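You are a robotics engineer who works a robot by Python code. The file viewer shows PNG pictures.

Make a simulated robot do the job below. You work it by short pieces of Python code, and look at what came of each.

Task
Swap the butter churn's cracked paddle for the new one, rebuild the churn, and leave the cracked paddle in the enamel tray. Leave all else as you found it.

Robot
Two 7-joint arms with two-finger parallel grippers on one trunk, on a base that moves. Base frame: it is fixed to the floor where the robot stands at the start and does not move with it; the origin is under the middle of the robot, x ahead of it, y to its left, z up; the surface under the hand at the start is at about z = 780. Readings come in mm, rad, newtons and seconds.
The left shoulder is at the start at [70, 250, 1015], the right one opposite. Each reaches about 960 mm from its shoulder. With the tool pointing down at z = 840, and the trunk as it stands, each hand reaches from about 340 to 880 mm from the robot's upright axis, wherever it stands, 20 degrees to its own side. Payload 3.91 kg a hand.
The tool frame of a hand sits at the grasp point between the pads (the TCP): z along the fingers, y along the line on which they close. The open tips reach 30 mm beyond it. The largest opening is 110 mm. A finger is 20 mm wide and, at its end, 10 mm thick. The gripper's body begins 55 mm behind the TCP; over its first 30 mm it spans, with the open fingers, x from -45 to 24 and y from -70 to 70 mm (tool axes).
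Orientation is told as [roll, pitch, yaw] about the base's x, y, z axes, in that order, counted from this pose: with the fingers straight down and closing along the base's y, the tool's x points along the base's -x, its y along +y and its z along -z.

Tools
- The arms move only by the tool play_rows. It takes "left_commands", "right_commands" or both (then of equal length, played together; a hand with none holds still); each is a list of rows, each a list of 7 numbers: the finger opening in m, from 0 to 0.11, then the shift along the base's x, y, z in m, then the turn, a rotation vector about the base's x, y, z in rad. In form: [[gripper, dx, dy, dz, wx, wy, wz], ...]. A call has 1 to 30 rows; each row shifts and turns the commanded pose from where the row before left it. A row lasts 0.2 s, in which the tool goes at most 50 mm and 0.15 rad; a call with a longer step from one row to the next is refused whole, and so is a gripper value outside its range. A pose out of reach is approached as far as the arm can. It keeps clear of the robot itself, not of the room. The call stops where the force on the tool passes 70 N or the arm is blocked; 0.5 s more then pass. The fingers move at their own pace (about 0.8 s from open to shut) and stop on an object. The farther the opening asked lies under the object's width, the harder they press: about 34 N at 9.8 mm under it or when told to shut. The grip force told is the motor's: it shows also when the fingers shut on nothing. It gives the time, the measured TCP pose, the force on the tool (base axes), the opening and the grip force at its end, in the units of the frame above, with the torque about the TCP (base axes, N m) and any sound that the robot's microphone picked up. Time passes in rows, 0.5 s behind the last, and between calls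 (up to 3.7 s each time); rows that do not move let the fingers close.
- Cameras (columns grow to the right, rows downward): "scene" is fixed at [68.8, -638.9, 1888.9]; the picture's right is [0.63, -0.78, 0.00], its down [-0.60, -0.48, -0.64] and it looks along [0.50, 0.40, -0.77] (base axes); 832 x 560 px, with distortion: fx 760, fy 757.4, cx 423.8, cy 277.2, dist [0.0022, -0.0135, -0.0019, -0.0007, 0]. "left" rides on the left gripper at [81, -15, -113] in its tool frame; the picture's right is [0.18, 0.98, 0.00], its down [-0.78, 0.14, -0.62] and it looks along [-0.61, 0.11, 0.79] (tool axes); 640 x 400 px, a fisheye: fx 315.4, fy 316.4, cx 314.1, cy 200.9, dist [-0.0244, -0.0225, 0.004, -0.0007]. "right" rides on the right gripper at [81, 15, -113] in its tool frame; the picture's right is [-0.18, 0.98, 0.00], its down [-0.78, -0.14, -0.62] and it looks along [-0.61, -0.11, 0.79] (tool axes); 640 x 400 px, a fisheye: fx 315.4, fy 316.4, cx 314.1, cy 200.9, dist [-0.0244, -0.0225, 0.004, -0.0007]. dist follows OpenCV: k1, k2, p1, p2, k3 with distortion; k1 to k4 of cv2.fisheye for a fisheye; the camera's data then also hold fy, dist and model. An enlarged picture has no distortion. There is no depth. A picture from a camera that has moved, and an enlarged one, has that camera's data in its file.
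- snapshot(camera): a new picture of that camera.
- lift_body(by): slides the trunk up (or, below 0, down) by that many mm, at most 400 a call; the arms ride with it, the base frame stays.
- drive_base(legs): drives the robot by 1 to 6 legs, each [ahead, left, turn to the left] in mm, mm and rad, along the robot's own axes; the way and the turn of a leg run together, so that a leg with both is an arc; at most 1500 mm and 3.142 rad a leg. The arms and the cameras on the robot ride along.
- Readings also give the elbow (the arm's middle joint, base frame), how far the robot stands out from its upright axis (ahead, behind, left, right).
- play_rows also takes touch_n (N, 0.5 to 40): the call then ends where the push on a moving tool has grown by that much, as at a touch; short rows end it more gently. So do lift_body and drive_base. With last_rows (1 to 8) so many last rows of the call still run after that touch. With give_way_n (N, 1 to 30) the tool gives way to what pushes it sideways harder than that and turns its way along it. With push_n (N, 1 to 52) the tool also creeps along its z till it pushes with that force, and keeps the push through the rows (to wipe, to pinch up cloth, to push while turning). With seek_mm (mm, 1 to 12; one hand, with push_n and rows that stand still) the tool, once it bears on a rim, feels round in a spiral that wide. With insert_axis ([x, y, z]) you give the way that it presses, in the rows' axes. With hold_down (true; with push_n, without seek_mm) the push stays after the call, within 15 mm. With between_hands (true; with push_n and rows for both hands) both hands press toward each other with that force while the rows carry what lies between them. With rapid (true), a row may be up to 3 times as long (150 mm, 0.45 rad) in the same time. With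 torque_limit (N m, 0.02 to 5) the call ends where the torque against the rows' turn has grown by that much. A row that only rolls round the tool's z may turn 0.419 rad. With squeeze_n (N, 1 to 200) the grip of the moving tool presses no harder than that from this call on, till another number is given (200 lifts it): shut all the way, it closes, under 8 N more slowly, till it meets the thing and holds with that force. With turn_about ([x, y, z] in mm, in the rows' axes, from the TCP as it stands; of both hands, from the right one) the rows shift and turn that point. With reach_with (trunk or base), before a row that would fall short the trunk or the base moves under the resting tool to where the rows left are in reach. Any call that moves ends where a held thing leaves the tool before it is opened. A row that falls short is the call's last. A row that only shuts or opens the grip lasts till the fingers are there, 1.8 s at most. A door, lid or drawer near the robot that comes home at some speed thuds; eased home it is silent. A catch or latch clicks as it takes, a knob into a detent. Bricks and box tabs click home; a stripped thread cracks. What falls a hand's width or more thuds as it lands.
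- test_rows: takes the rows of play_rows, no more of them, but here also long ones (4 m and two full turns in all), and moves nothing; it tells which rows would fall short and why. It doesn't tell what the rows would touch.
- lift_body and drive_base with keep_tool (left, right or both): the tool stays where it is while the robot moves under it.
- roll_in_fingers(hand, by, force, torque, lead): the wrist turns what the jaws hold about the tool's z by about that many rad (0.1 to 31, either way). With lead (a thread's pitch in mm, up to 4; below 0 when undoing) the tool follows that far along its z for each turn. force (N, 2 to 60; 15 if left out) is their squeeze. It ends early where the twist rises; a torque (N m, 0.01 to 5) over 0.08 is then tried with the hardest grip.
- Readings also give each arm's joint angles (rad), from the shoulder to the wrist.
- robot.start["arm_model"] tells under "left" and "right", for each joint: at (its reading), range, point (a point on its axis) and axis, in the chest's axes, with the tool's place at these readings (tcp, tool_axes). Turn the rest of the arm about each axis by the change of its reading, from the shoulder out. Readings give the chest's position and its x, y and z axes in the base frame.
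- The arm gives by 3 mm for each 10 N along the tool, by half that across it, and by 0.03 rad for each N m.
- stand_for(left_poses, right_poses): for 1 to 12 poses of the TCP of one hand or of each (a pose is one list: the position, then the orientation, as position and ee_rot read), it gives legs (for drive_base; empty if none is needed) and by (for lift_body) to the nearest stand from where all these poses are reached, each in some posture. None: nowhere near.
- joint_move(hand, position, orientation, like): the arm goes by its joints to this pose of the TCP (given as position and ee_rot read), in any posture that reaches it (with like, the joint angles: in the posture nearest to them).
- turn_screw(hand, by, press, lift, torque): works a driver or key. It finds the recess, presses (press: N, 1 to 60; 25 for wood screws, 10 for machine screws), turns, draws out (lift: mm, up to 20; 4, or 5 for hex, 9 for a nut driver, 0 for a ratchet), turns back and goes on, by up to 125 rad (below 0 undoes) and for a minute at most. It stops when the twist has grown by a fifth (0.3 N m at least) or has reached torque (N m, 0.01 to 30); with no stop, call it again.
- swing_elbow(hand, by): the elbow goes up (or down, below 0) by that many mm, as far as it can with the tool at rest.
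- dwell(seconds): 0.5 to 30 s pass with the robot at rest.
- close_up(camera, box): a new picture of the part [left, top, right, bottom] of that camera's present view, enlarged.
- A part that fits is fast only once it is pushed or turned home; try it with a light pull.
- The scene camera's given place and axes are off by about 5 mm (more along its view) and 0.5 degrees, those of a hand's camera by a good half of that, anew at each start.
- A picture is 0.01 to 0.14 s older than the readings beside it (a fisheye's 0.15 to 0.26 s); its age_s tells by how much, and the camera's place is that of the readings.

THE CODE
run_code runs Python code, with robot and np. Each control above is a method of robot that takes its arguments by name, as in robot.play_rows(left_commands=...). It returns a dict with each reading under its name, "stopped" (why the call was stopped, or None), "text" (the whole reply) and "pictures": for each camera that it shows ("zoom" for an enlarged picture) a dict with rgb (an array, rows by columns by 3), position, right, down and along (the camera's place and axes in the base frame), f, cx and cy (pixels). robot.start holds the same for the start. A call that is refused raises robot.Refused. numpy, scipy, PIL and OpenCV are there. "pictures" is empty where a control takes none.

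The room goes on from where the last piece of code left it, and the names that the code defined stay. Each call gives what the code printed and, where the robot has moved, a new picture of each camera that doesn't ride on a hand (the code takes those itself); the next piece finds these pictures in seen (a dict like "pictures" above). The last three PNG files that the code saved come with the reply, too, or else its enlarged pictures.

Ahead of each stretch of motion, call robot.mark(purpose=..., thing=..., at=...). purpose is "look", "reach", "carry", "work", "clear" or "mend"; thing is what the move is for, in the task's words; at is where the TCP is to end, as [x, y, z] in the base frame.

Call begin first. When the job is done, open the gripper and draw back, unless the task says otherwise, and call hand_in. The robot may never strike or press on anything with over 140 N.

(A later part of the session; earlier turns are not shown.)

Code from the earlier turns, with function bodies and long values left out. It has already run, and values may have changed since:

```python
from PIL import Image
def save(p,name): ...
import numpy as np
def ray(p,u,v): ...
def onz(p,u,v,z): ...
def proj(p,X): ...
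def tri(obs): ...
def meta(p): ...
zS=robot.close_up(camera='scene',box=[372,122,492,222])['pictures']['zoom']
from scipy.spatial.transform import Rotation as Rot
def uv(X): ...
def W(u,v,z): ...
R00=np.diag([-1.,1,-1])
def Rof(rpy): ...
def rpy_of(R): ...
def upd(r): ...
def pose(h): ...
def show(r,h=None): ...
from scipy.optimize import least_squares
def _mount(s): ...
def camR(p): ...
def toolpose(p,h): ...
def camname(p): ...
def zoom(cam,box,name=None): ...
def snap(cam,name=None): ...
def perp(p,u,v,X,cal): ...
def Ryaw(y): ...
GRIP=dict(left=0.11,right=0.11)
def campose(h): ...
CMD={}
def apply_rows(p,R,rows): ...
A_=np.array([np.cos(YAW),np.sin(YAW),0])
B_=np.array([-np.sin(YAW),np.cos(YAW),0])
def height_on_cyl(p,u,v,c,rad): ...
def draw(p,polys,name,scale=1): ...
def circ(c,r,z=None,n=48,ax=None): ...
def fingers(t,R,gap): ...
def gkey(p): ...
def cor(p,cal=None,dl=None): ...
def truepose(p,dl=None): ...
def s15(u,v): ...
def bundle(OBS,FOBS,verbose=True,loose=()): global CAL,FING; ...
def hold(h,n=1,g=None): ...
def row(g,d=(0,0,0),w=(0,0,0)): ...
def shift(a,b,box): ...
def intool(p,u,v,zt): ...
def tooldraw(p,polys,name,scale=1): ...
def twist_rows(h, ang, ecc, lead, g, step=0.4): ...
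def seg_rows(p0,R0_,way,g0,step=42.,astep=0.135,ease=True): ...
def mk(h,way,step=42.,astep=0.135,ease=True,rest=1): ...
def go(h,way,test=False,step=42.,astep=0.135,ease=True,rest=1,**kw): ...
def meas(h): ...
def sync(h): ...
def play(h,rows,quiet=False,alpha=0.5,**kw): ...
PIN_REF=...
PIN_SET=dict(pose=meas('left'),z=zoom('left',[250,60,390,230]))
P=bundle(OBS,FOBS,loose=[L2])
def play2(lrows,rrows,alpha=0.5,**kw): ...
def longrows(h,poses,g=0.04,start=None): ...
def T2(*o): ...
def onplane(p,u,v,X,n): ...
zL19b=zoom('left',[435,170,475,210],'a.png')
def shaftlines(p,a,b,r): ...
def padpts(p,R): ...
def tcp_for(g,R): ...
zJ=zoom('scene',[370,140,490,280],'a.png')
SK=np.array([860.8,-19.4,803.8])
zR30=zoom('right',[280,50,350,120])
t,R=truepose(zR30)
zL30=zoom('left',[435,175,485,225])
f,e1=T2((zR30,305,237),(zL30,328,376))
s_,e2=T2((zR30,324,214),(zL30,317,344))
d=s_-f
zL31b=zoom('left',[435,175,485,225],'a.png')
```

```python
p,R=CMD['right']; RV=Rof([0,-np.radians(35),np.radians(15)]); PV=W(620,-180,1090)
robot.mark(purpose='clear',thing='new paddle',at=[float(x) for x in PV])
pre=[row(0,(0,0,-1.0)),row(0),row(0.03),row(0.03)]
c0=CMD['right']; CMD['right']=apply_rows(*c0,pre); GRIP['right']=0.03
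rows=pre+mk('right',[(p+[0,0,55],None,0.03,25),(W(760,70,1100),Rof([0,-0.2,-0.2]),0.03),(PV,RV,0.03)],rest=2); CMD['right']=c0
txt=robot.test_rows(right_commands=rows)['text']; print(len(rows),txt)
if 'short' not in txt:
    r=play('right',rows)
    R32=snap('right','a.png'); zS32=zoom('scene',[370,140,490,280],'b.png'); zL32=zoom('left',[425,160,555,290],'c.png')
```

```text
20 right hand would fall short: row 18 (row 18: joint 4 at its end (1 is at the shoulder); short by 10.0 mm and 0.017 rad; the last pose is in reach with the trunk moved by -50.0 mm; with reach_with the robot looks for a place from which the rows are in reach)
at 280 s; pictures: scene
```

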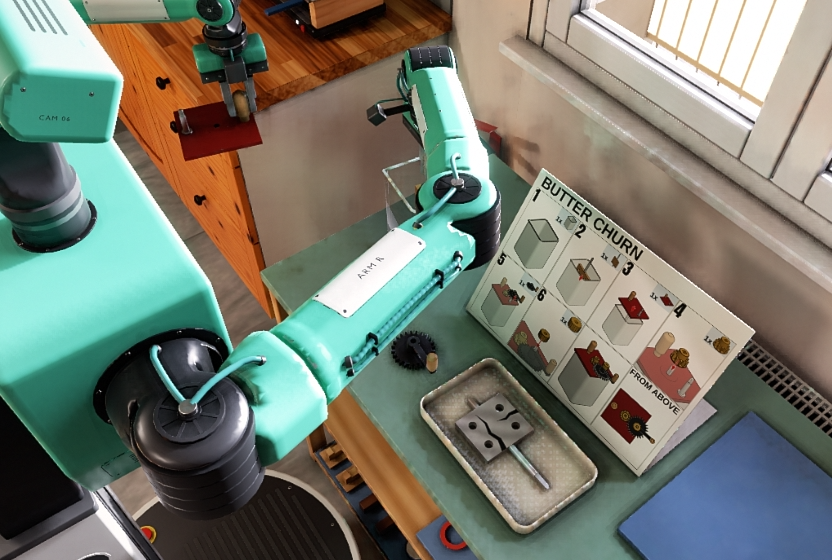

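```python
p,R=CMD['right']; RV=Rof([0,-np.radians(35),np.radians(22)]); PV=W(740,-175,1095)
robot.mark(purpose='clear',thing='new paddle',at=[float(x) for x in PV])
GRIP['right']=0.0
pre=[row(0,(0,0,-1.0)),row(0),row(0.03),row(0.03)]
c0=CMD['right']; CMD['right']=apply_rows(*c0,pre); GRIP['right']=0.03
rows=pre+mk('right',[(p+[0,0,55],None,0.03,25),(W(790,70,1095),Rof([0,-0.2,-0.15]),0.03),(PV,RV,0.03)],rest=2); CMD['right']=c0
txt=robot.test_rows(right_commands=rows)['text']; print(len(rows),txt)
if 'short' not in txt:
    r=play('right',rows)
    R32=snap('right','a.png'); zS32=zoom('scene',[370,140,490,280],'b.png'); zL32=zoom('left',[425,160,555,290],'c.png')
```

```text
19 every row is in reach
t 284.1 stopped: None
  right p [ 671.6 -359.7 1097.9] rot [0.006, -0.61, 0.382] F [ 0.   0.2 -0.6] T [-0.01, -0.01, 0.02] gap 30.1 gf 0.1 q [1.66, 1.04, -1.65, 2.16, -1.83, 1.0, -2.61]
  > right joints allow a turn about the tool's z of: [5.76, -0.349]
  meas [ 671.64 -359.8  1097.78] [0.006, -0.6096, 0.3812]  minus cmd [2.14 0.76 2.78] [0.0041, 0.003, 0.0007]
at 284 s; pictures: scene, a.png, b.png, c.png
```

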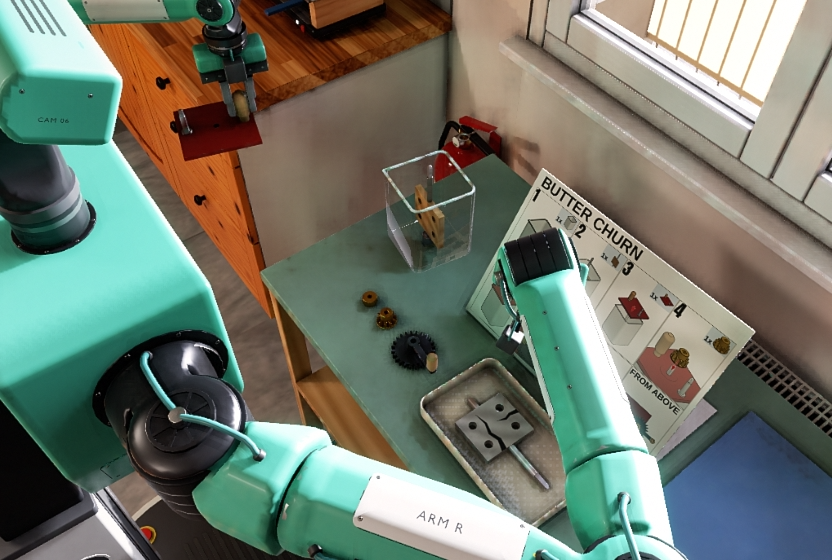

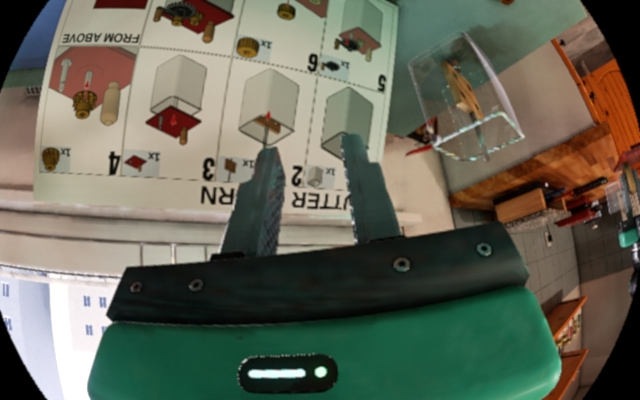

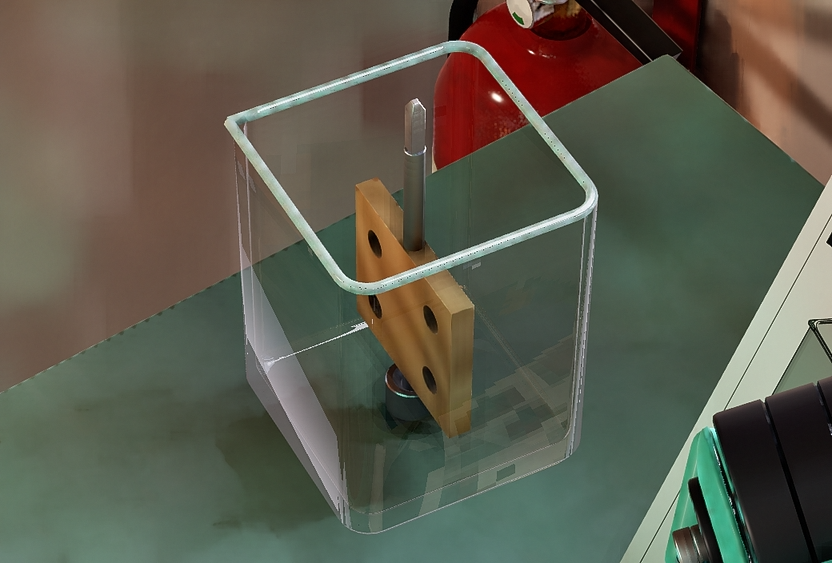

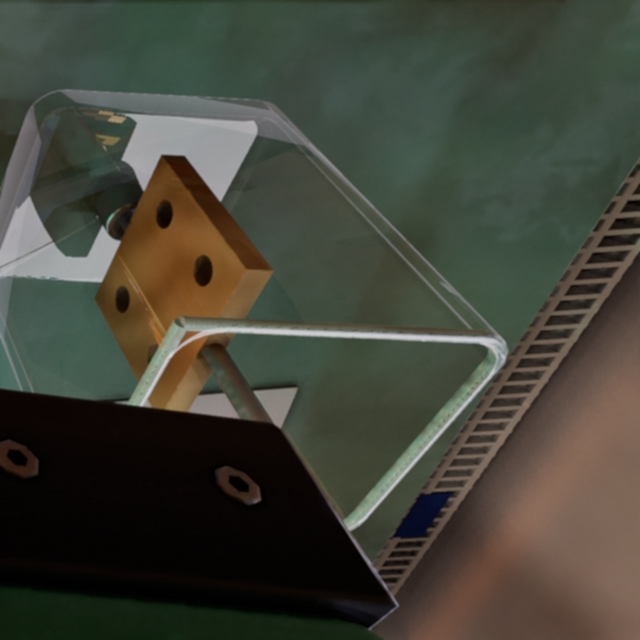

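```python
print('jar shift',shift(zJ,zS32,(220,100,280,160)),shift(zJ,zS32,(560,170,610,240)),shift(zJ,zS32,(320,490,400,545)))
zS33=zoom('scene',[400,145,460,205]); zR33=zoom('right',[430,95,535,185])
RIM=[SK*[1,1,0]+A_*a+B_*b+[0,0,945] for a,b in[(-62,-62),(62,-62),(62,62),(-62,62),(-62,-62)]]
ax=[SK*[1,1,0]+[0,0,893],SK*[1,1,0]+[0,0,983.5]]
draw(zS33,[RIM,[P['tip']],[ax[1]]],'a.png'); draw(zR33,[RIM,[P['tip']],[ax[1]]],'b.png',1.5)
```

```text
jar shift (array([ 0.01, -0.02], dtype=float32), 1.0) (array([ 0.02, -0.01], dtype=float32), 1.0) (array([-0.01, -0.02], dtype=float32), 0.96)
at 284 s; pictures: a.png, b.png
```

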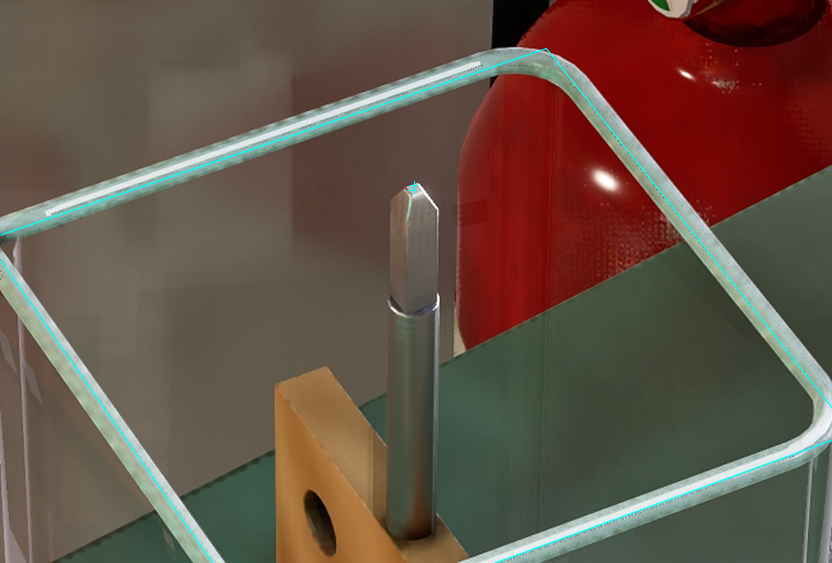

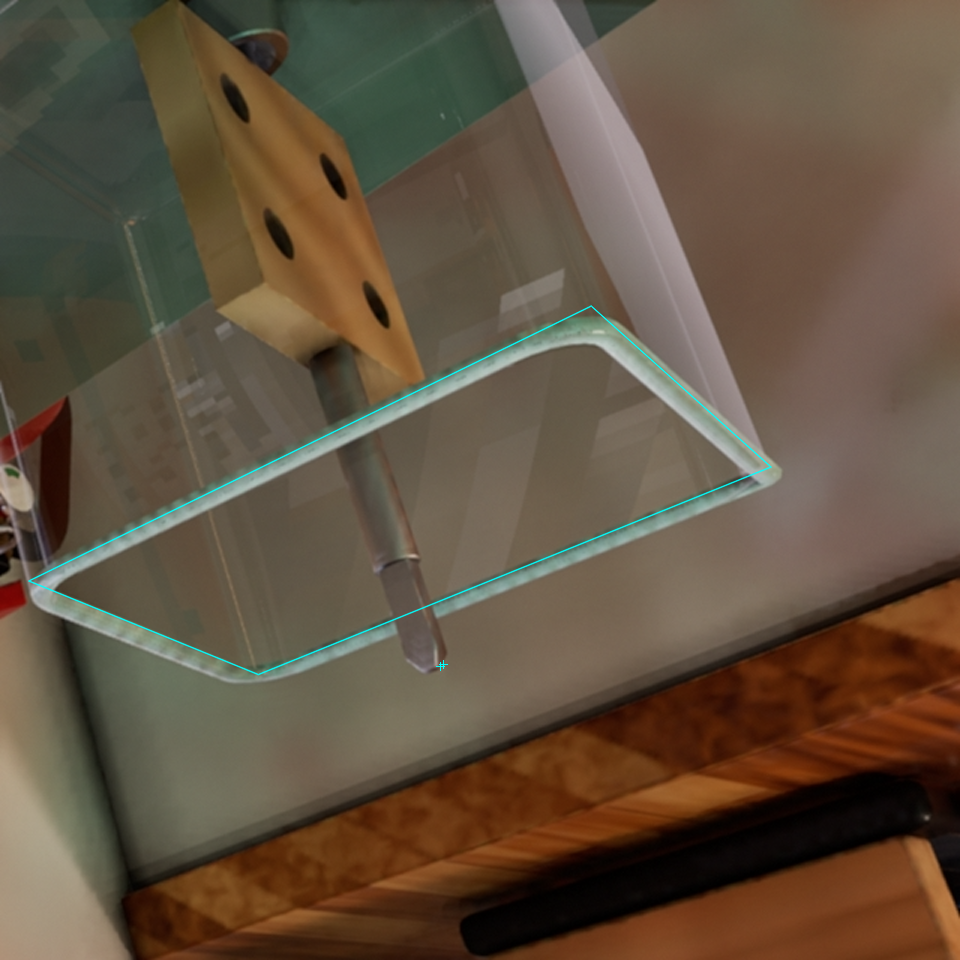

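```python
cs=np.array([P[k] for k in('cNR2','cNL2','cFL2','cFR2')]); c=cs.mean(0); dB=(cs[1]-cs[0]+cs[2]-cs[3]); yl=np.arctan2(dB[1],dB[0])-np.pi/2; Rl=Rot.from_euler('z',yl).as_matrix()
print(c,np.degrees(yl))
for k in('cNR2','cNL2','cFL2','cFR2','stud2','knob2','tip2'): print(k,Rl.T@(P[k]-c))
cs=np.array([P[k] for k in('cNR','cNL','cFL','cFR')]); c=cs.mean(0); dB=(cs[1]-cs[0]+cs[2]-cs[3]); yl=np.arctan2(dB[1],dB[0])-np.pi/2; Rl=Rot.from_euler('z',yl).as_matrix()
print(c,np.degrees(yl))
for k in('cNR','cNL','cFL','cFR','nut','knob','tip'): print(k,Rl.T@(P[k]-c))
zL34=zoom('left',[100,0,420,300]); zL34b=Image.fromarray(zL34['rgb']).point(lambda v:int(255*(v/255)**0.6)).resize((960,960),Image.BICUBIC); zL34b.save('a.png')
zS34=zoom('scene',[160,70,280,175],'b.png')
```

```text
[860.43 -19.9  958.26] -22.480064262868186
cNR2 [-66.85 -66.22  -0.51]
cNL2 [-65.86  66.95   0.64]
cFL2 [65.86 66.72  0.55]
cFR2 [ 66.85 -67.45  -0.68]
stud2 [ -0.17 -51.09  47.72]
knob2 [ 0.12 50.04 60.1 ]
tip2 [ 1.19  0.17 25.43]
[859.49 -20.17 956.52] -24.352904057742812
cNR [-66.75 -67.21   0.21]
cNL [-66.71  66.41   0.33]
cFL [66.71 67.2  -0.78]
cFR [ 66.75 -66.4    0.24]
nut [  0.03 -51.58  52.89]
knob [-0.76 50.23 60.95]
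tip [-0.2   0.09 27.  ]
at 284 s; pictures: a.png, b.png
```

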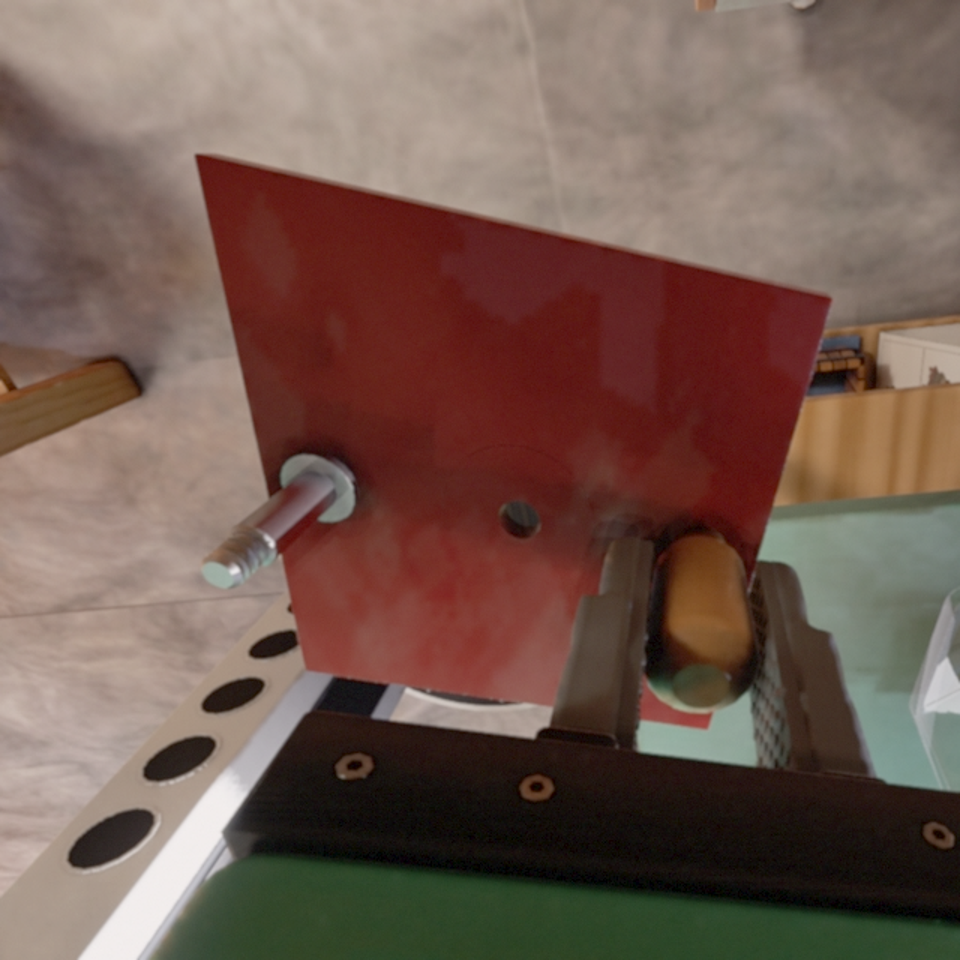

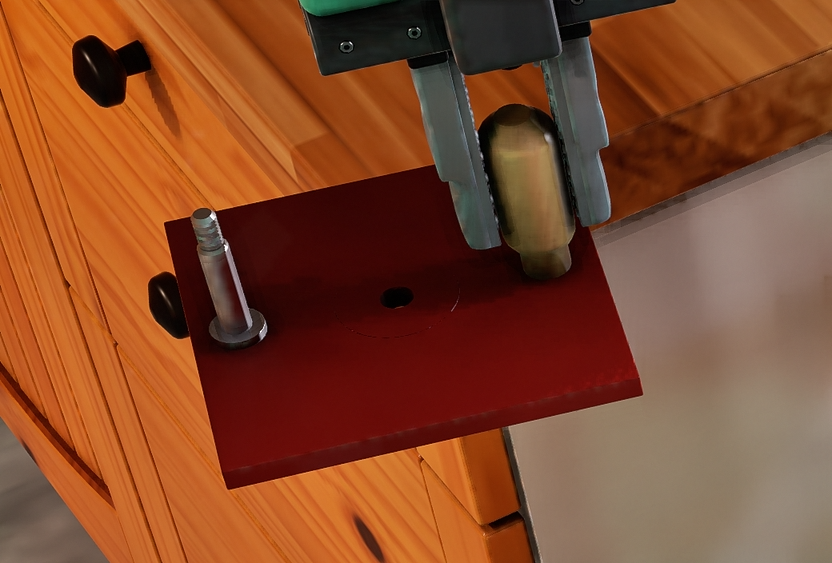

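```python
LM=dict(cNR=[-66.7,-66.7,0],cNL=[-66.7,66.7,0],cFL=[66.7,66.7,0],cFR=[66.7,-66.7,0],hole=[0,0,0],stud=[0,-51,48.3],knob=[0,50,60.5],sbase=[0,-51,3.5])
LM={k:np.array(v,float) for k,v in LM.items()}
def fitpose(model,obs,t0,R0_,prior=None):
    qs={id(p):cor(p) for k,p,u,v in obs}
    def res(x):
        R=Rot.from_rotvec(x[3:]).as_matrix()@R0_; r=[]
        for k,p,u,v in obs:
            o,d=ray(qs[id(p)],u,v); X=t0+x[:3]+R@(model[k] if isinstance(k,str) else np.array(k,float)); r+=list((X-o)-d*((X-o)@d))
        if prior is not None: r+=list(x*prior)
        return np.array(r)
    s=least_squares(res,np.zeros(6),x_scale=[1,1,1,.01,.01,.01]); e=np.linalg.norm(s.fun[:3*len(obs)].reshape(-1,3),axis=1)
    return t0+s.x[:3],Rot.from_rotvec(s.x[3:]).as_matrix()@R0_,e
def eul(R): return np.degrees(Rot.from_matrix(R).as_euler('xyz'))
t,R=truepose(zL34)
ob=[(k,zL34,*s15(*uv_)) for k,uv_ in dict(cNR=(195,155),cNL=(831,300),cFL=(708,728),cFR=(305,669),hole=(520,519),stud=(217,574),knob=(696,686)).items()]
tl,Rl,e=fitpose(LM,ob,t+R@np.array([0,-50,48.]),R@R00); print(e)
LID_T=R.T@(tl-t); LID_R=R.T@Rl; print('in tool',LID_T,eul(R00@LID_R),'world',tl,eul(Rl))
obs_=[(k,zS34,*uv_) for k,uv_ in dict(cNR=(164,222),cFR=(225,474),cFL=(640,378),hole=(397,297),stud=(203,213),knob=(513,114)).items()]
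t2,R2_,e=fitpose(LM,obs_,tl,Rl,prior=np.array([.1,.1,.1,3,3,3])); print('scene only',t2,eul(R2_),e)
t2,R2_,e=fitpose(LM,ob+obs_,tl,Rl); print('both',t2,eul(R2_),e)
print('tool',t,rpy_of(R))
```

```text
[0.21 0.28 0.54 0.3  0.29 0.4  0.31]
in tool [  0.44 -50.19  49.31] [ 0.56  0.29 -0.81] world [ 664.95  305.15 1030.61] [   0.45   -0.04 -121.48]
scene only [ 664.06  304.04 1031.16] [   0.4     0.3  -121.44] [0.24 0.3  0.25 0.28 0.45 0.18]
both [ 664.75  305.04 1030.26] [   0.41    0.13 -121.48] [0.22 0.31 0.56 0.49 0.33 0.56 0.21 0.15 0.47 0.4  0.28 0.46 0.2 ]
tool [ 708.12  279.36 1079.83] [-0.   -0.01 -2.11]
at 284 s; pictures: none, as the robot has not moved
```

```python
JYAW=np.radians(-24.0); RJ=Rot.from_euler('z',JYAW).as_matrix()
RLT=RJ@LID_R.T; print(rpy_of(RLT))
TIP=np.array([860.0,-20.0,983.5])
def lid_tcp(c,R=RLT): return np.array(c,float)-R@LID_T
robot.mark(purpose='carry',thing='lid onto the jar',at=[float(x) for x in lid_tcp([860,-20,956.6])])
sync('left')
way=[(W(760,400,1082),Ryaw(-1.15),0.0),(lid_tcp([860,-20,1031]),RLT,0.0),(lid_tcp([860,-20,1019]),RLT,0.0,20)]
r=go('left',way,rest=2)
zL35=zoom('left',[100,0,420,300],'a.png'); zS35=zoom('scene',[365,105,495,225],'b.png'); zR35=zoom('right',[425,110,555,225],'c.png')
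```

```text
[-0.01 -0.   -0.4 ]
t 287.7 stopped: None
  left p [ 879.    24.9 1070.3] rot [-0.009, -0.003, -0.407] F [ 0.1  0.3 -4.9] T [0.25, -0.13, 0.01] gap 25.2 gf 34.1 q [1.4, 0.7, -1.28, 1.57, 1.44, -1.74, 0.71]
  > left joints allow a turn about the tool's z of: [3.665, -2.269]
  meas [ 879.63   25.79 1069.1 ] [-0.0083, -0.0028, -0.4054]  minus cmd [-0.51 -0.7   1.29] [0.0022, 0.0012, -0.0006]
at 288 s; pictures: scene, a.png, b.png, c.png
```

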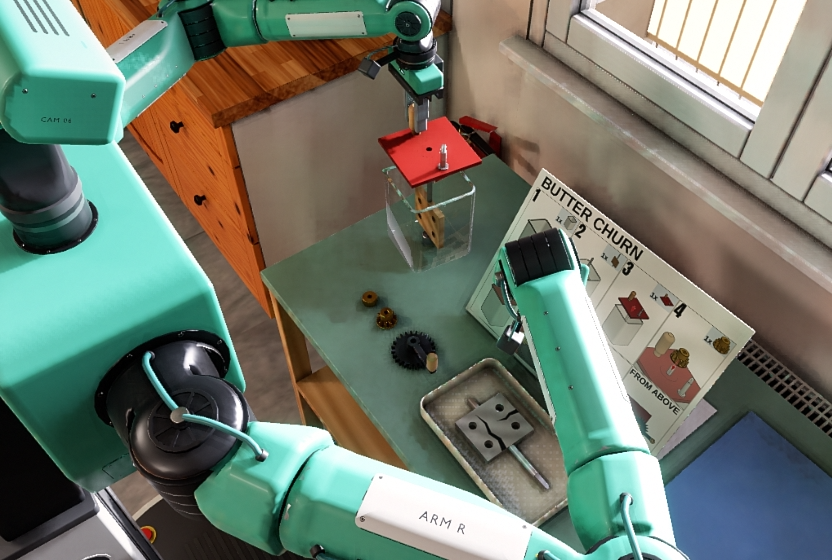

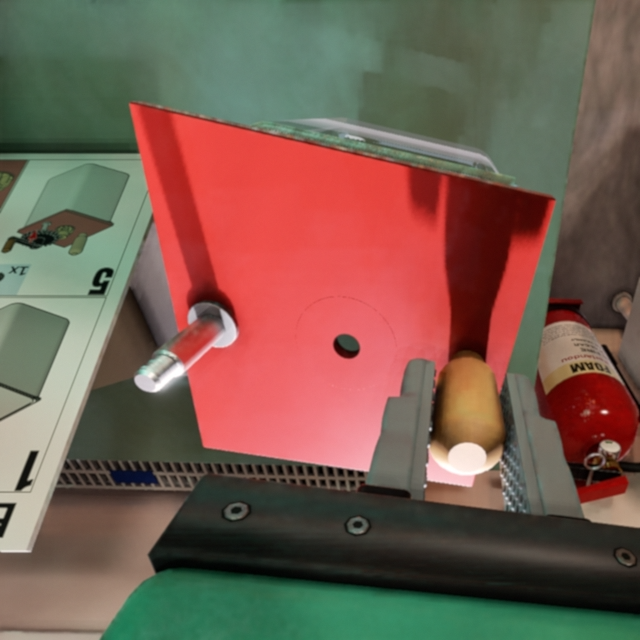

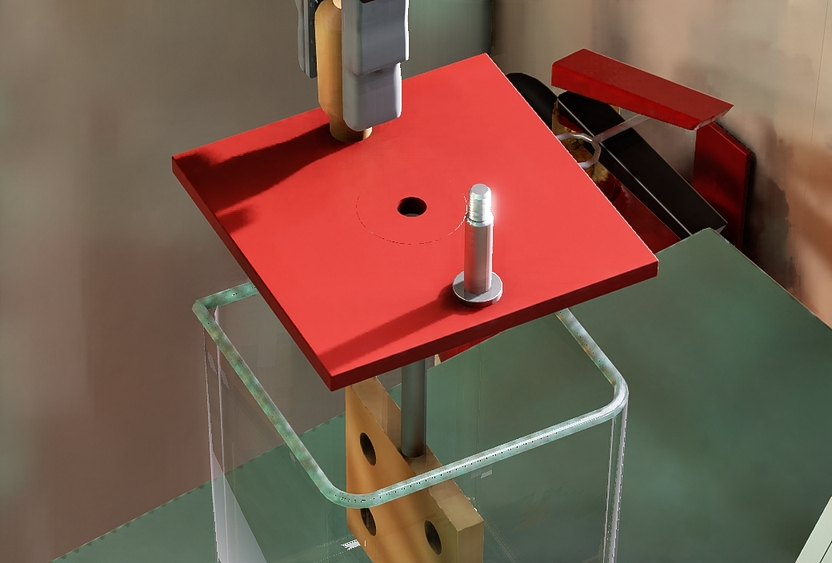

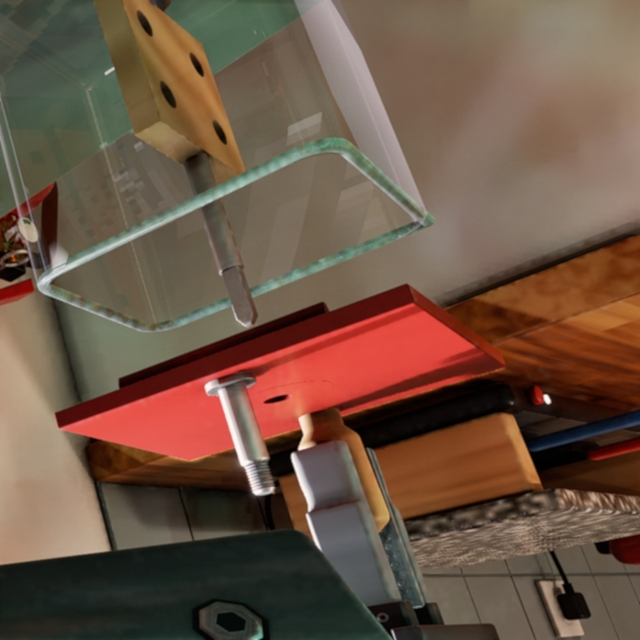

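```python
oS=[(k,zS35,*x) for k,x in dict(cNL=(172,157),cFL=(486,54),cFR=(657,262),cNR=(331,374),hole=(412,206),stud=(480,189)).items()]
oR=[(k,zR35,*x) for k,x in dict(cNR=(413,304),cNL=(505,371),cFR=(58,428),cFL=(188,460),hole=(276,399),stud=(263,491)).items()]
oL=[(k,zL35,*x) for k,x in dict(cNR=(130,103),cNL=(554,199),cFL=(472,486),cFR=(203,446),hole=(347,346),stud=(145,383),knob=(465,457)).items()]
t0=np.array([860,-20,1019.])
for nm,ob in (('S+R',oS+oR),('S+L',oS+oL),('L',oL),('all',oS+oR+oL)):
    tl,Rl,e=fitpose(LM,ob,t0,RJ); print(nm,tl,eul(Rl),e.max().round(2))
print('tip S+R',T2((zS33,414,189),(zR35,248,324)),'scene z known',onz(cor(zS33),414,189,983.5))
print('hole S+R',T2((zS35,412,206),(zR35,276,399)))
```

```text
S+R [ 858.06  -21.22 1022.84] [  0.39   0.4  -24.36] 2.61
S+L [ 859.57  -18.98 1019.7 ] [  0.07   0.2  -24.09] 1.04
L [ 860.1   -19.5  1019.21] [  0.08  -0.04 -23.93] 0.37
all [ 859.68  -19.28 1021.24] [  0.36   0.37 -24.13] 3.31
tip S+R (array([858.76, -22.55, 986.46]), [1.45, 1.45]) scene z known [859.79 -20.09 983.5 ]
hole S+R (array([ 858.54,  -21.05, 1022.96]), [1.43, 1.43])
at 288 s; pictures: none, as the robot has not moved
```

```python
r=play('left',[row(0,(0,-0.9,-8)),row(0,(0,0,-10))]+[row(0,(0,0,-5))]*5+[row(0)],touch_n=3.5)
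zL36=zoom('left',[100,0,420,300],'a.png'); zS36=zoom('scene',[365,115,495,235],'b.png'); zR36=zoom('right',[425,100,555,215],'c.png')
```

```text
t 290.0 stopped: None
  left p [ 879.    23.7 1026.5] rot [-0.009, -0.003, -0.407] F [-0.4  0.1 -6.3] T [0.25, -0.12, 0.01] gap 25.2 gf 33.8 q [1.34, 0.7, -1.3, 1.56, 1.39, -1.68, 0.7]
  > left joints allow a turn about the tool's z of: [3.665, -2.269]
  meas [ 880.23   23.96 1026.66] [-0.0075, -0.0028, -0.4069]  minus cmd [ 0.35 -1.28  1.2 ] [0.0019, 0.0003, -0.0018]
at 290 s; pictures: scene, a.png, b.png, c.png
```

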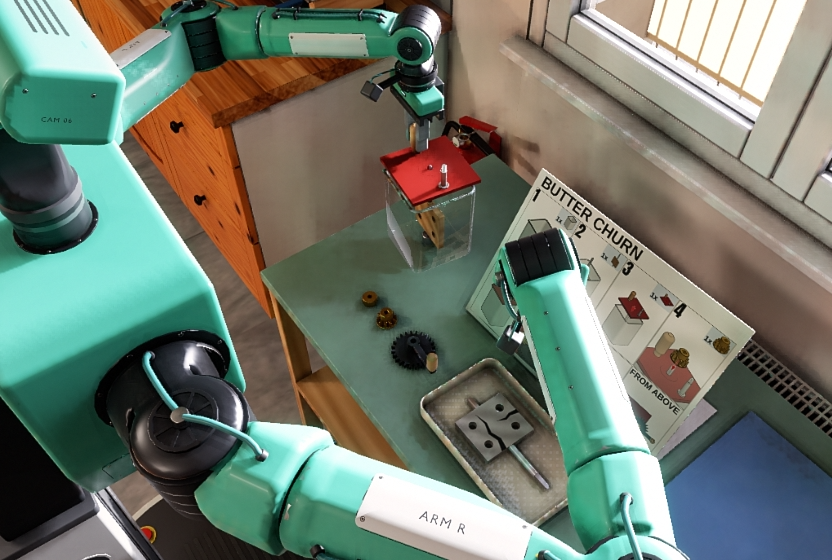

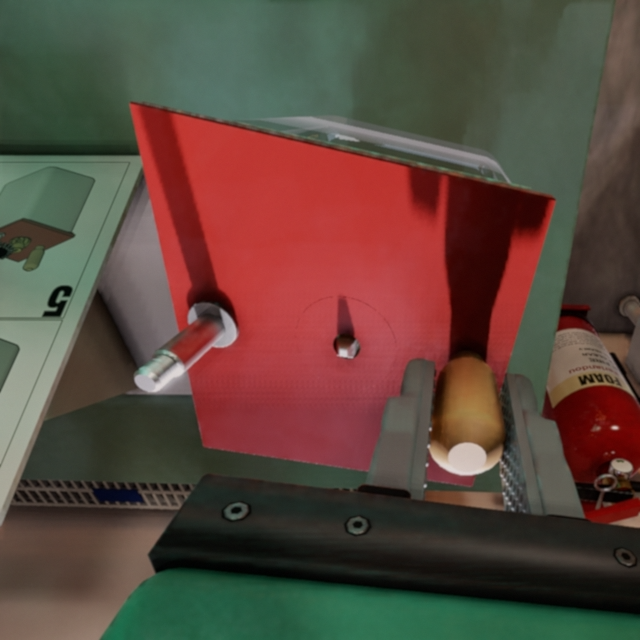

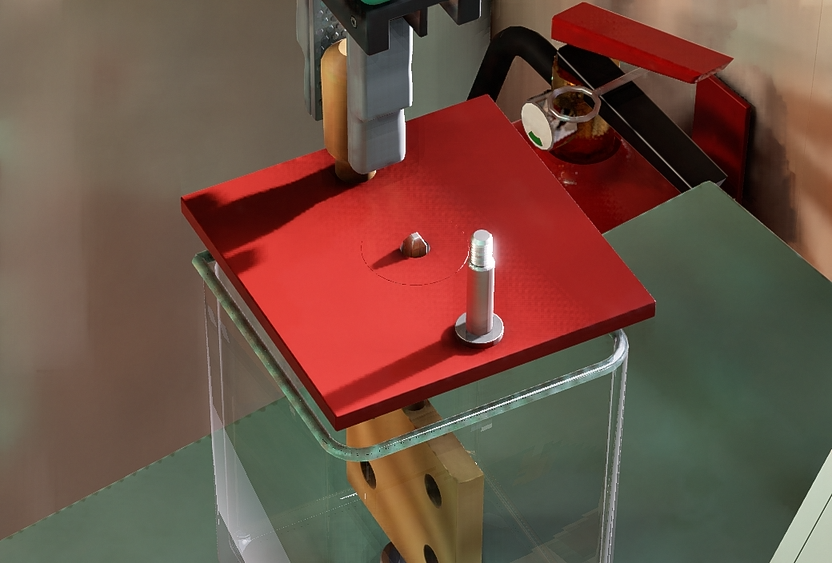

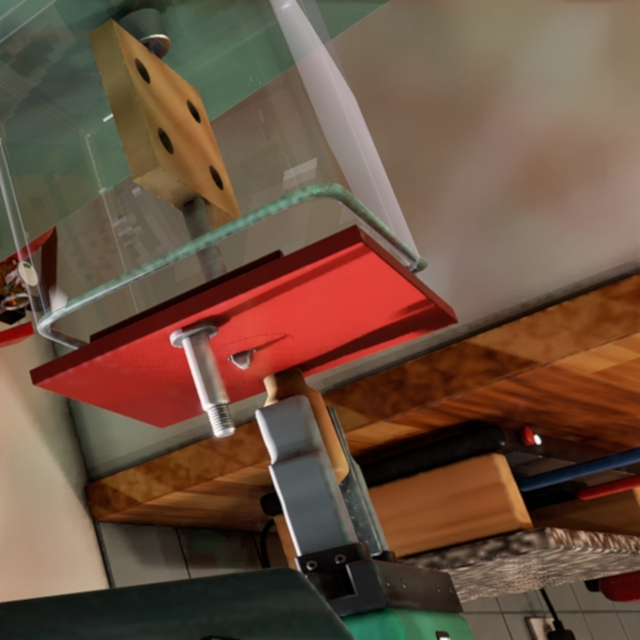

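```python
oS=[(k,zS36,*x) for k,x in dict(cNL=(180,197),cFL=(487,95),cFR=(655,302),cNR=(335,416),hole=(415,247),stud=(482,235)).items()]
oL=[(k,zL36,*x) for k,x in dict(cNR=(130,103),cNL=(554,199),cFL=(472,486),cFR=(203,446),hole=(347,346),stud=(145,383),knob=(465,457)).items()]
tl,Rl,e=fitpose(LM,oS+oL,np.array([860,-20,977.]),RJ); print(tl,eul(Rl),e.max())
d=np.clip(np.array([859.6,-20.1])-tl[:2],-1,1)*0.7
r=play('left',[row(0,(d[0],d[1],-4))]+[row(0,(0,0,-3))]*7,touch_n=7)
zS37=zoom('scene',[372,122,492,222]); draw(zS37,[[P[k]] for k in('cNL','cFL','cFR','cNR','tip','knob')],'b.png',1.5); zR37=zoom('right',[425,100,555,215],'c.png')
```

```text
[860.06 -21.11 978.11] [  0.23   0.11 -24.19] 1.5157841444010376
t 292.3 stopped: stopped in row 8 (left hand): the force on the tool changed by as much as was asked; the commanded pose now lies on the row's line, as far along as the tool got
  left p [ 879.3   25.9 1005.5] rot [-0.01, -0.003, -0.407] F [ 0.3 -0.6 -3.3] T [0.09, 0.07, 0.02] gap 25.2 gf 33.8 q [1.32, 0.7, -1.32, 1.56, 1.38, -1.64, 0.7]
  > left joints allow a turn about the tool's z of: [3.665, -2.269]
  > stopped in row 8 (left hand): the force on the tool changed by as much as was asked; the commanded pose now lies on the row's line, as far along as the tool got
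  meas [ 879.56   26.21 1005.62] [-0.0094, -0.0025, -0.4059]  minus cmd [-0.18  0.91  4.56] [-0.0007, 0.0012, 0.0001]
at 292 s; pictures: scene, b.png, c.png
```

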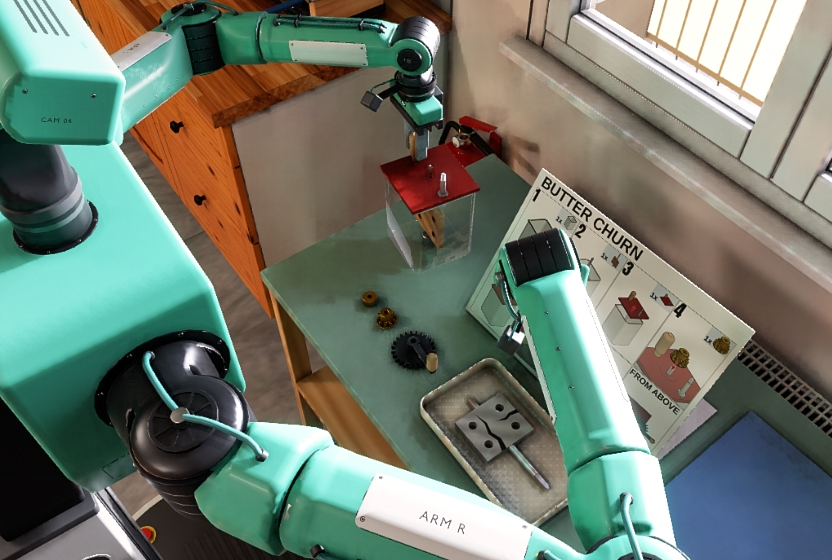

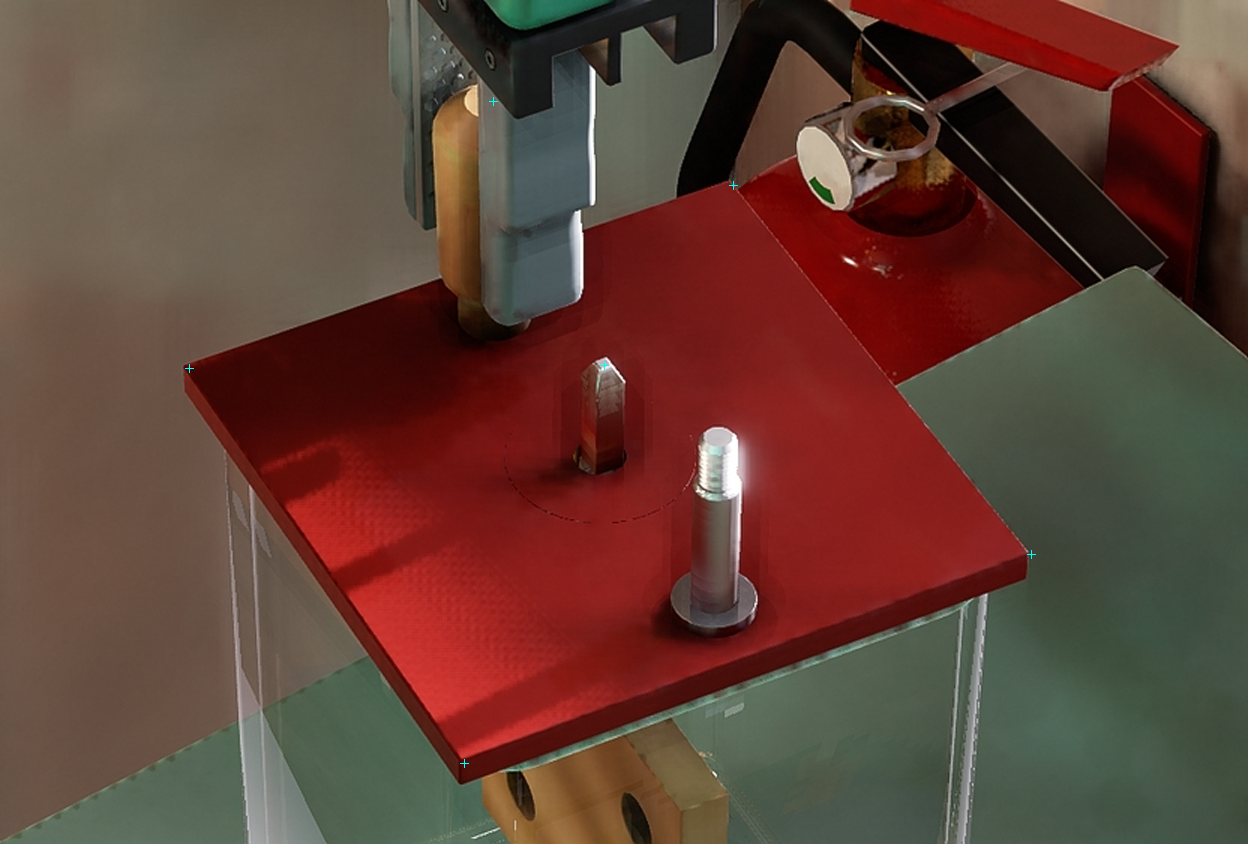

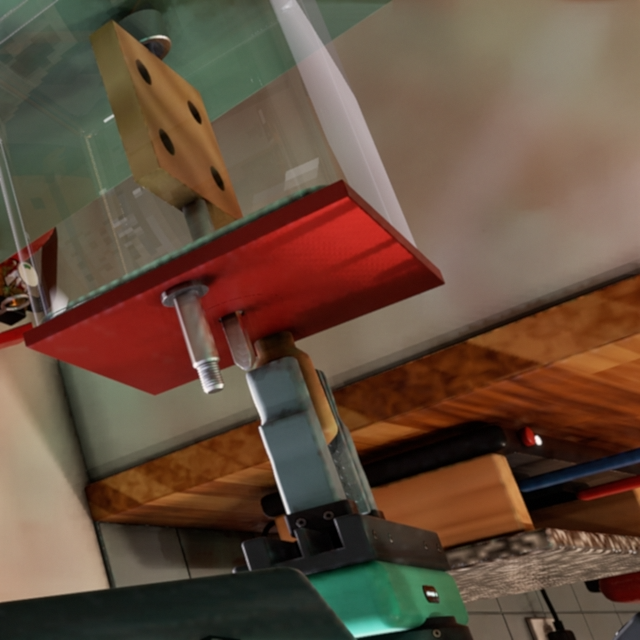

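```python
r=play('left',[row(0,(0,0,-1.0)),row(0),row(0.042),row(0.042)],quiet=True)
zS38=zoom('scene',[372,122,492,222])
p,R=CMD['left']; pp,Rp=PIN_SET['pose']; RP=Ryaw(-1.965)
robot.mark(purpose='reach',thing='brass pinion',at=[float(x) for x in pp])
way=[(p+[0,0,55],None,0.042,28),(W(735,205,1064),Ryaw(-0.9),0.038),(W(668,130,975),Ryaw(-1.5),0.038),(pp+[0,0,42],RP,0.038),(pp+[0,0,26],RP,0.038,20)]
r=go('left',way,rest=2)
zL39=zoom('left',[250,60,390,230]); t,R=truepose(zL39)
tooldraw(zL39,[circ([0,0,t[2]-806.5],10.9),[[0,0,t[2]-806.5]]],'a.png',1.5)
zS39=zoom('scene',[372,122,492,222],'b.png')
print([shift(zS,zS39,b) for b in[(100,220,170,290),(280,470,350,540),(650,340,710,400)]])
```

```text
t 297.6 stopped: None
  left p [659.  -81.6 850. ] rot [-0.003, 0.001, -1.968] F [-1.  -0.6  0. ] T [0.0, -0.01, 0.01] gap 38.3 gf 0.1 q [1.12, 0.52, -1.6, 1.9, 1.12, -1.46, -0.26]
  > left joints allow a turn about the tool's z of: [2.793, -3.665]
  meas [659.91 -82.54 850.18] [-0.0031, 0.0005, -1.966]  minus cmd [-1.45 -1.65  0.29] [0.0017, 0.0027, -0.001]
[(array([-1.92, -0.72], dtype=float32), 0.94), (array([ 308.76, -114.19], dtype=float32), 0.61), (array([-1.7 , -0.69], dtype=float32), 0.91)]
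at 298 s; pictures: scene, a.png, b.png
```

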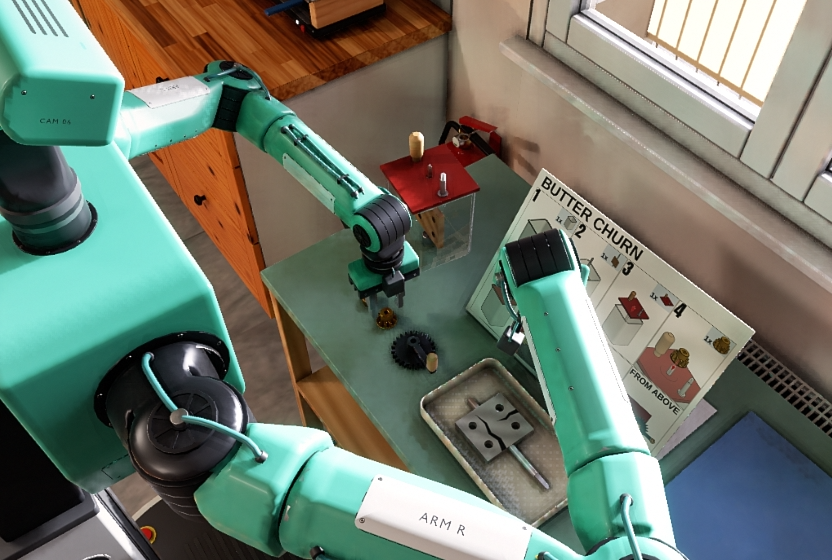

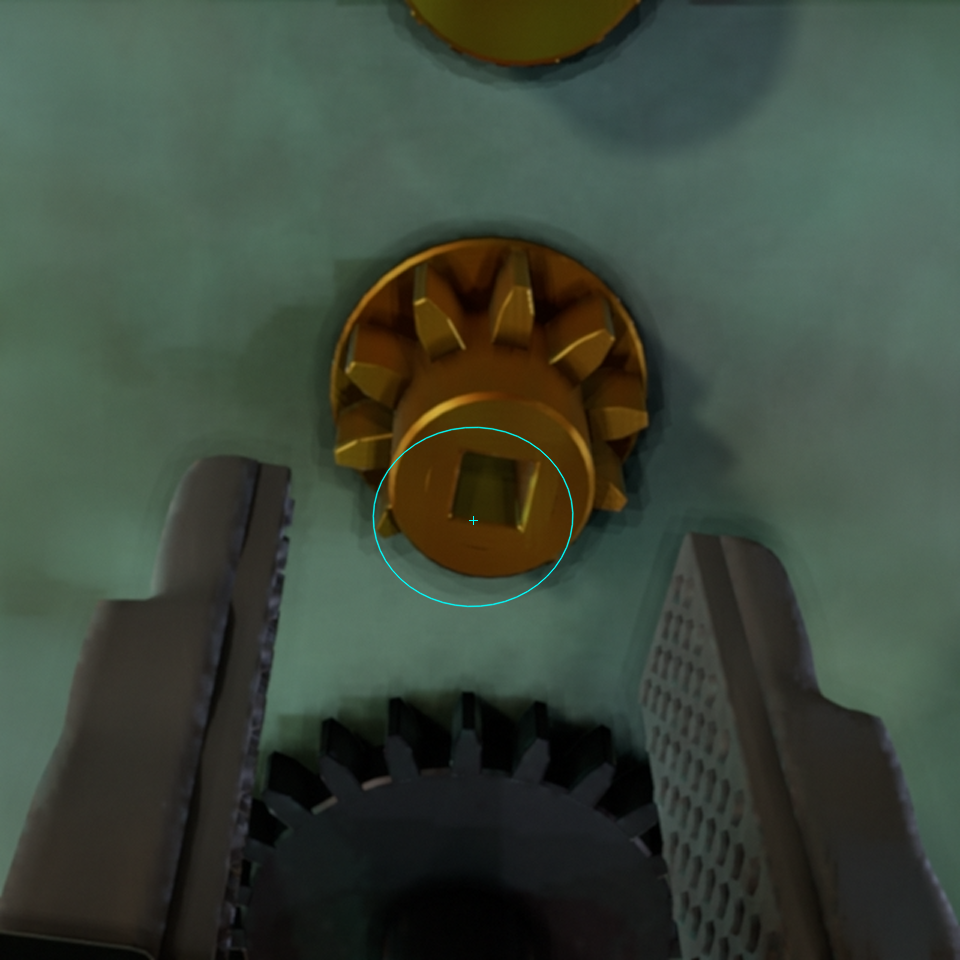

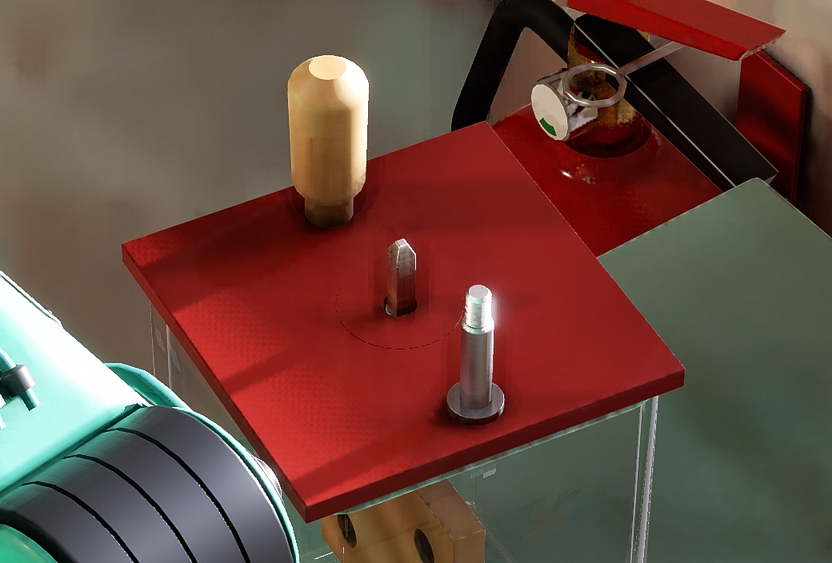

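```python
e=intool(zL39,*s15(492,490),t[2]-806.2); e0=intool(PIN_REF['z'],317,368,18.2); print(e,e0)
p,R=CMD['left']; d=R@np.array([e[0]-e0[0],e[1]-e0[1],e[2]-e0[2]]); print(d)
r=play('left',[row(0.038,d*[0.6,0.6,0.4]),row(0.038,d*[0.4,0.4,0.4]),row(0.038,d*[0,0,0.2]),row(0.038),row(0.038)])
zL40=zoom('left',[250,60,390,230])
im=(0.5*zL40['rgb']+0.5*PIN_SET['z']['rgb']).astype(np.uint8); Image.fromarray(im).point(lambda v:int(255*(v/255)**0.7)).save('a.png'); print(shift(PIN_SET['z'],zL40,(215,225,425,490)))
```

```text
[ 3.74  1.44 44.15] [ 1.28 -0.23 18.2 ]
[  2.45   1.65 -25.95]
t 298.8 stopped: None
  left p [662.2 -79.5 825.5] rot [-0.005, -0.002, -1.965] F [-0.2  0.  -0.6] T [0.01, 0.0, -0.01] gap 38.3 gf 0.0 q [1.1, 0.52, -1.64, 1.86, 1.09, -1.42, -0.28]
  > left joints allow a turn about the tool's z of: [2.793, -3.84]
  meas [662.95 -79.62 824.  ] [-0.004, -0.0013, -1.9647]  minus cmd [-0.15  0.44 -0.07] [-0.0005, 0.0028, 0.0008]
(array([-6.75, 15.82], dtype=float32), 0.91)
at 299 s; pictures: scene, a.png
```

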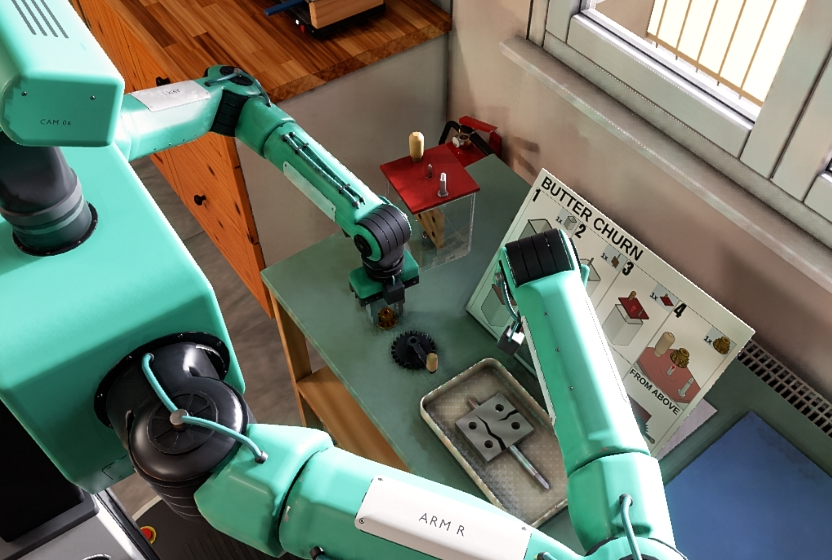

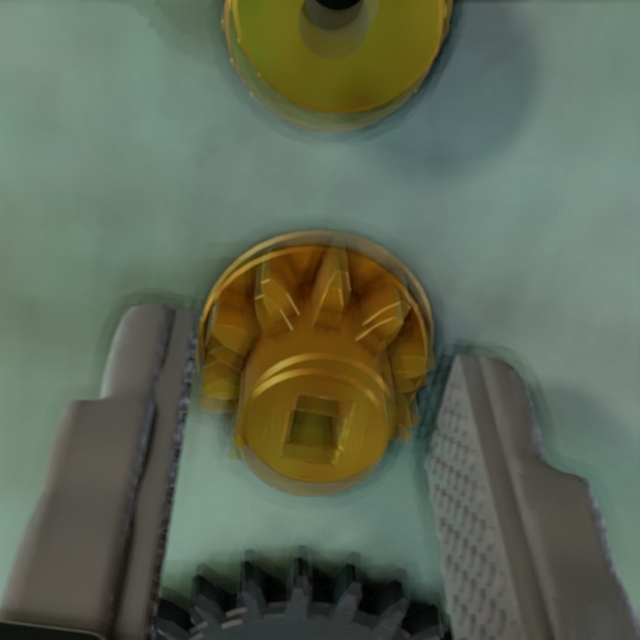

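```python
p,R=CMD['left']
r=play('left',[row(0.0,R@np.array([-0.8,-0.4,0])),row(0.0),row(0.0)],alpha=0.3)
zL41=zoom('left',[250,60,390,230]); print(shift(PIN_SET['z'],zL41,(260,225,400,490)))
TIP=onz(cor(zS39),401.5,242.5,983.5); print(TIP)
robot.mark(purpose='carry',thing='brass pinion onto the shaft',at=[float(TIP[0]),float(TIP[1]),1002.])
p,R=CMD['left']
hv=np.r_[TIP[:2],1036.]
way=[(p+[0,0,50],None,0.0,30),(W(672,125,960),None,0.0),(W(715,190,1042),None,0.0),(hv-A_*45+[0,0,8],RP,0.0),(hv,RP,0.0,25)]
r=go('left',way,rest=2)
zL42=zoom('left',[250,60,390,230],'a.png'); zS42=zoom('scene',[400,135,460,195],'b.png'); zR42=zoom('right',[455,130,525,200],'c.png')
```

```text
t 299.8 stopped: None
  left p [661.7 -80.  825.7] rot [0.003, -0.002, -1.963] F [0.9 1.6 2.6] T [0.0, -0.04, 0.0] gap 21.4 gf 33.5 q [1.1, 0.52, -1.64, 1.87, 1.08, -1.41, -0.28]
  > left joints allow a turn about the tool's z of: [2.793, -3.84]
  meas [662.71 -80.19 824.56] [0.0036, -0.0026, -1.9643]  minus cmd [0.37 0.23 0.52] [-0.0043, -0.0051, 0.0008]
(array([-3.92, 15.36], dtype=float32), 0.84)
[859.52 -19.52 983.5 ]
t 302.9 stopped: None
  left p [ 857.2  -17.9 1033.7] rot [0.003, -0.004, -1.963] F [-0.1  0.2 -0.9] T [0.02, 0.03, -0.03] gap 21.4 gf 34.3 q [1.42, 0.64, -1.4, 1.58, 1.44, -1.64, -0.75]
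  > left joints allow a turn about the tool's z of: [2.094, -3.84]
  meas [ 858.94  -17.89 1033.13] [0.0036, -0.0039, -1.9637]  minus cmd [-0.57  1.63 -2.87] [-0.005, -0.0018, 0.0013]
at 303 s; pictures: scene, a.png, b.png, c.png
```

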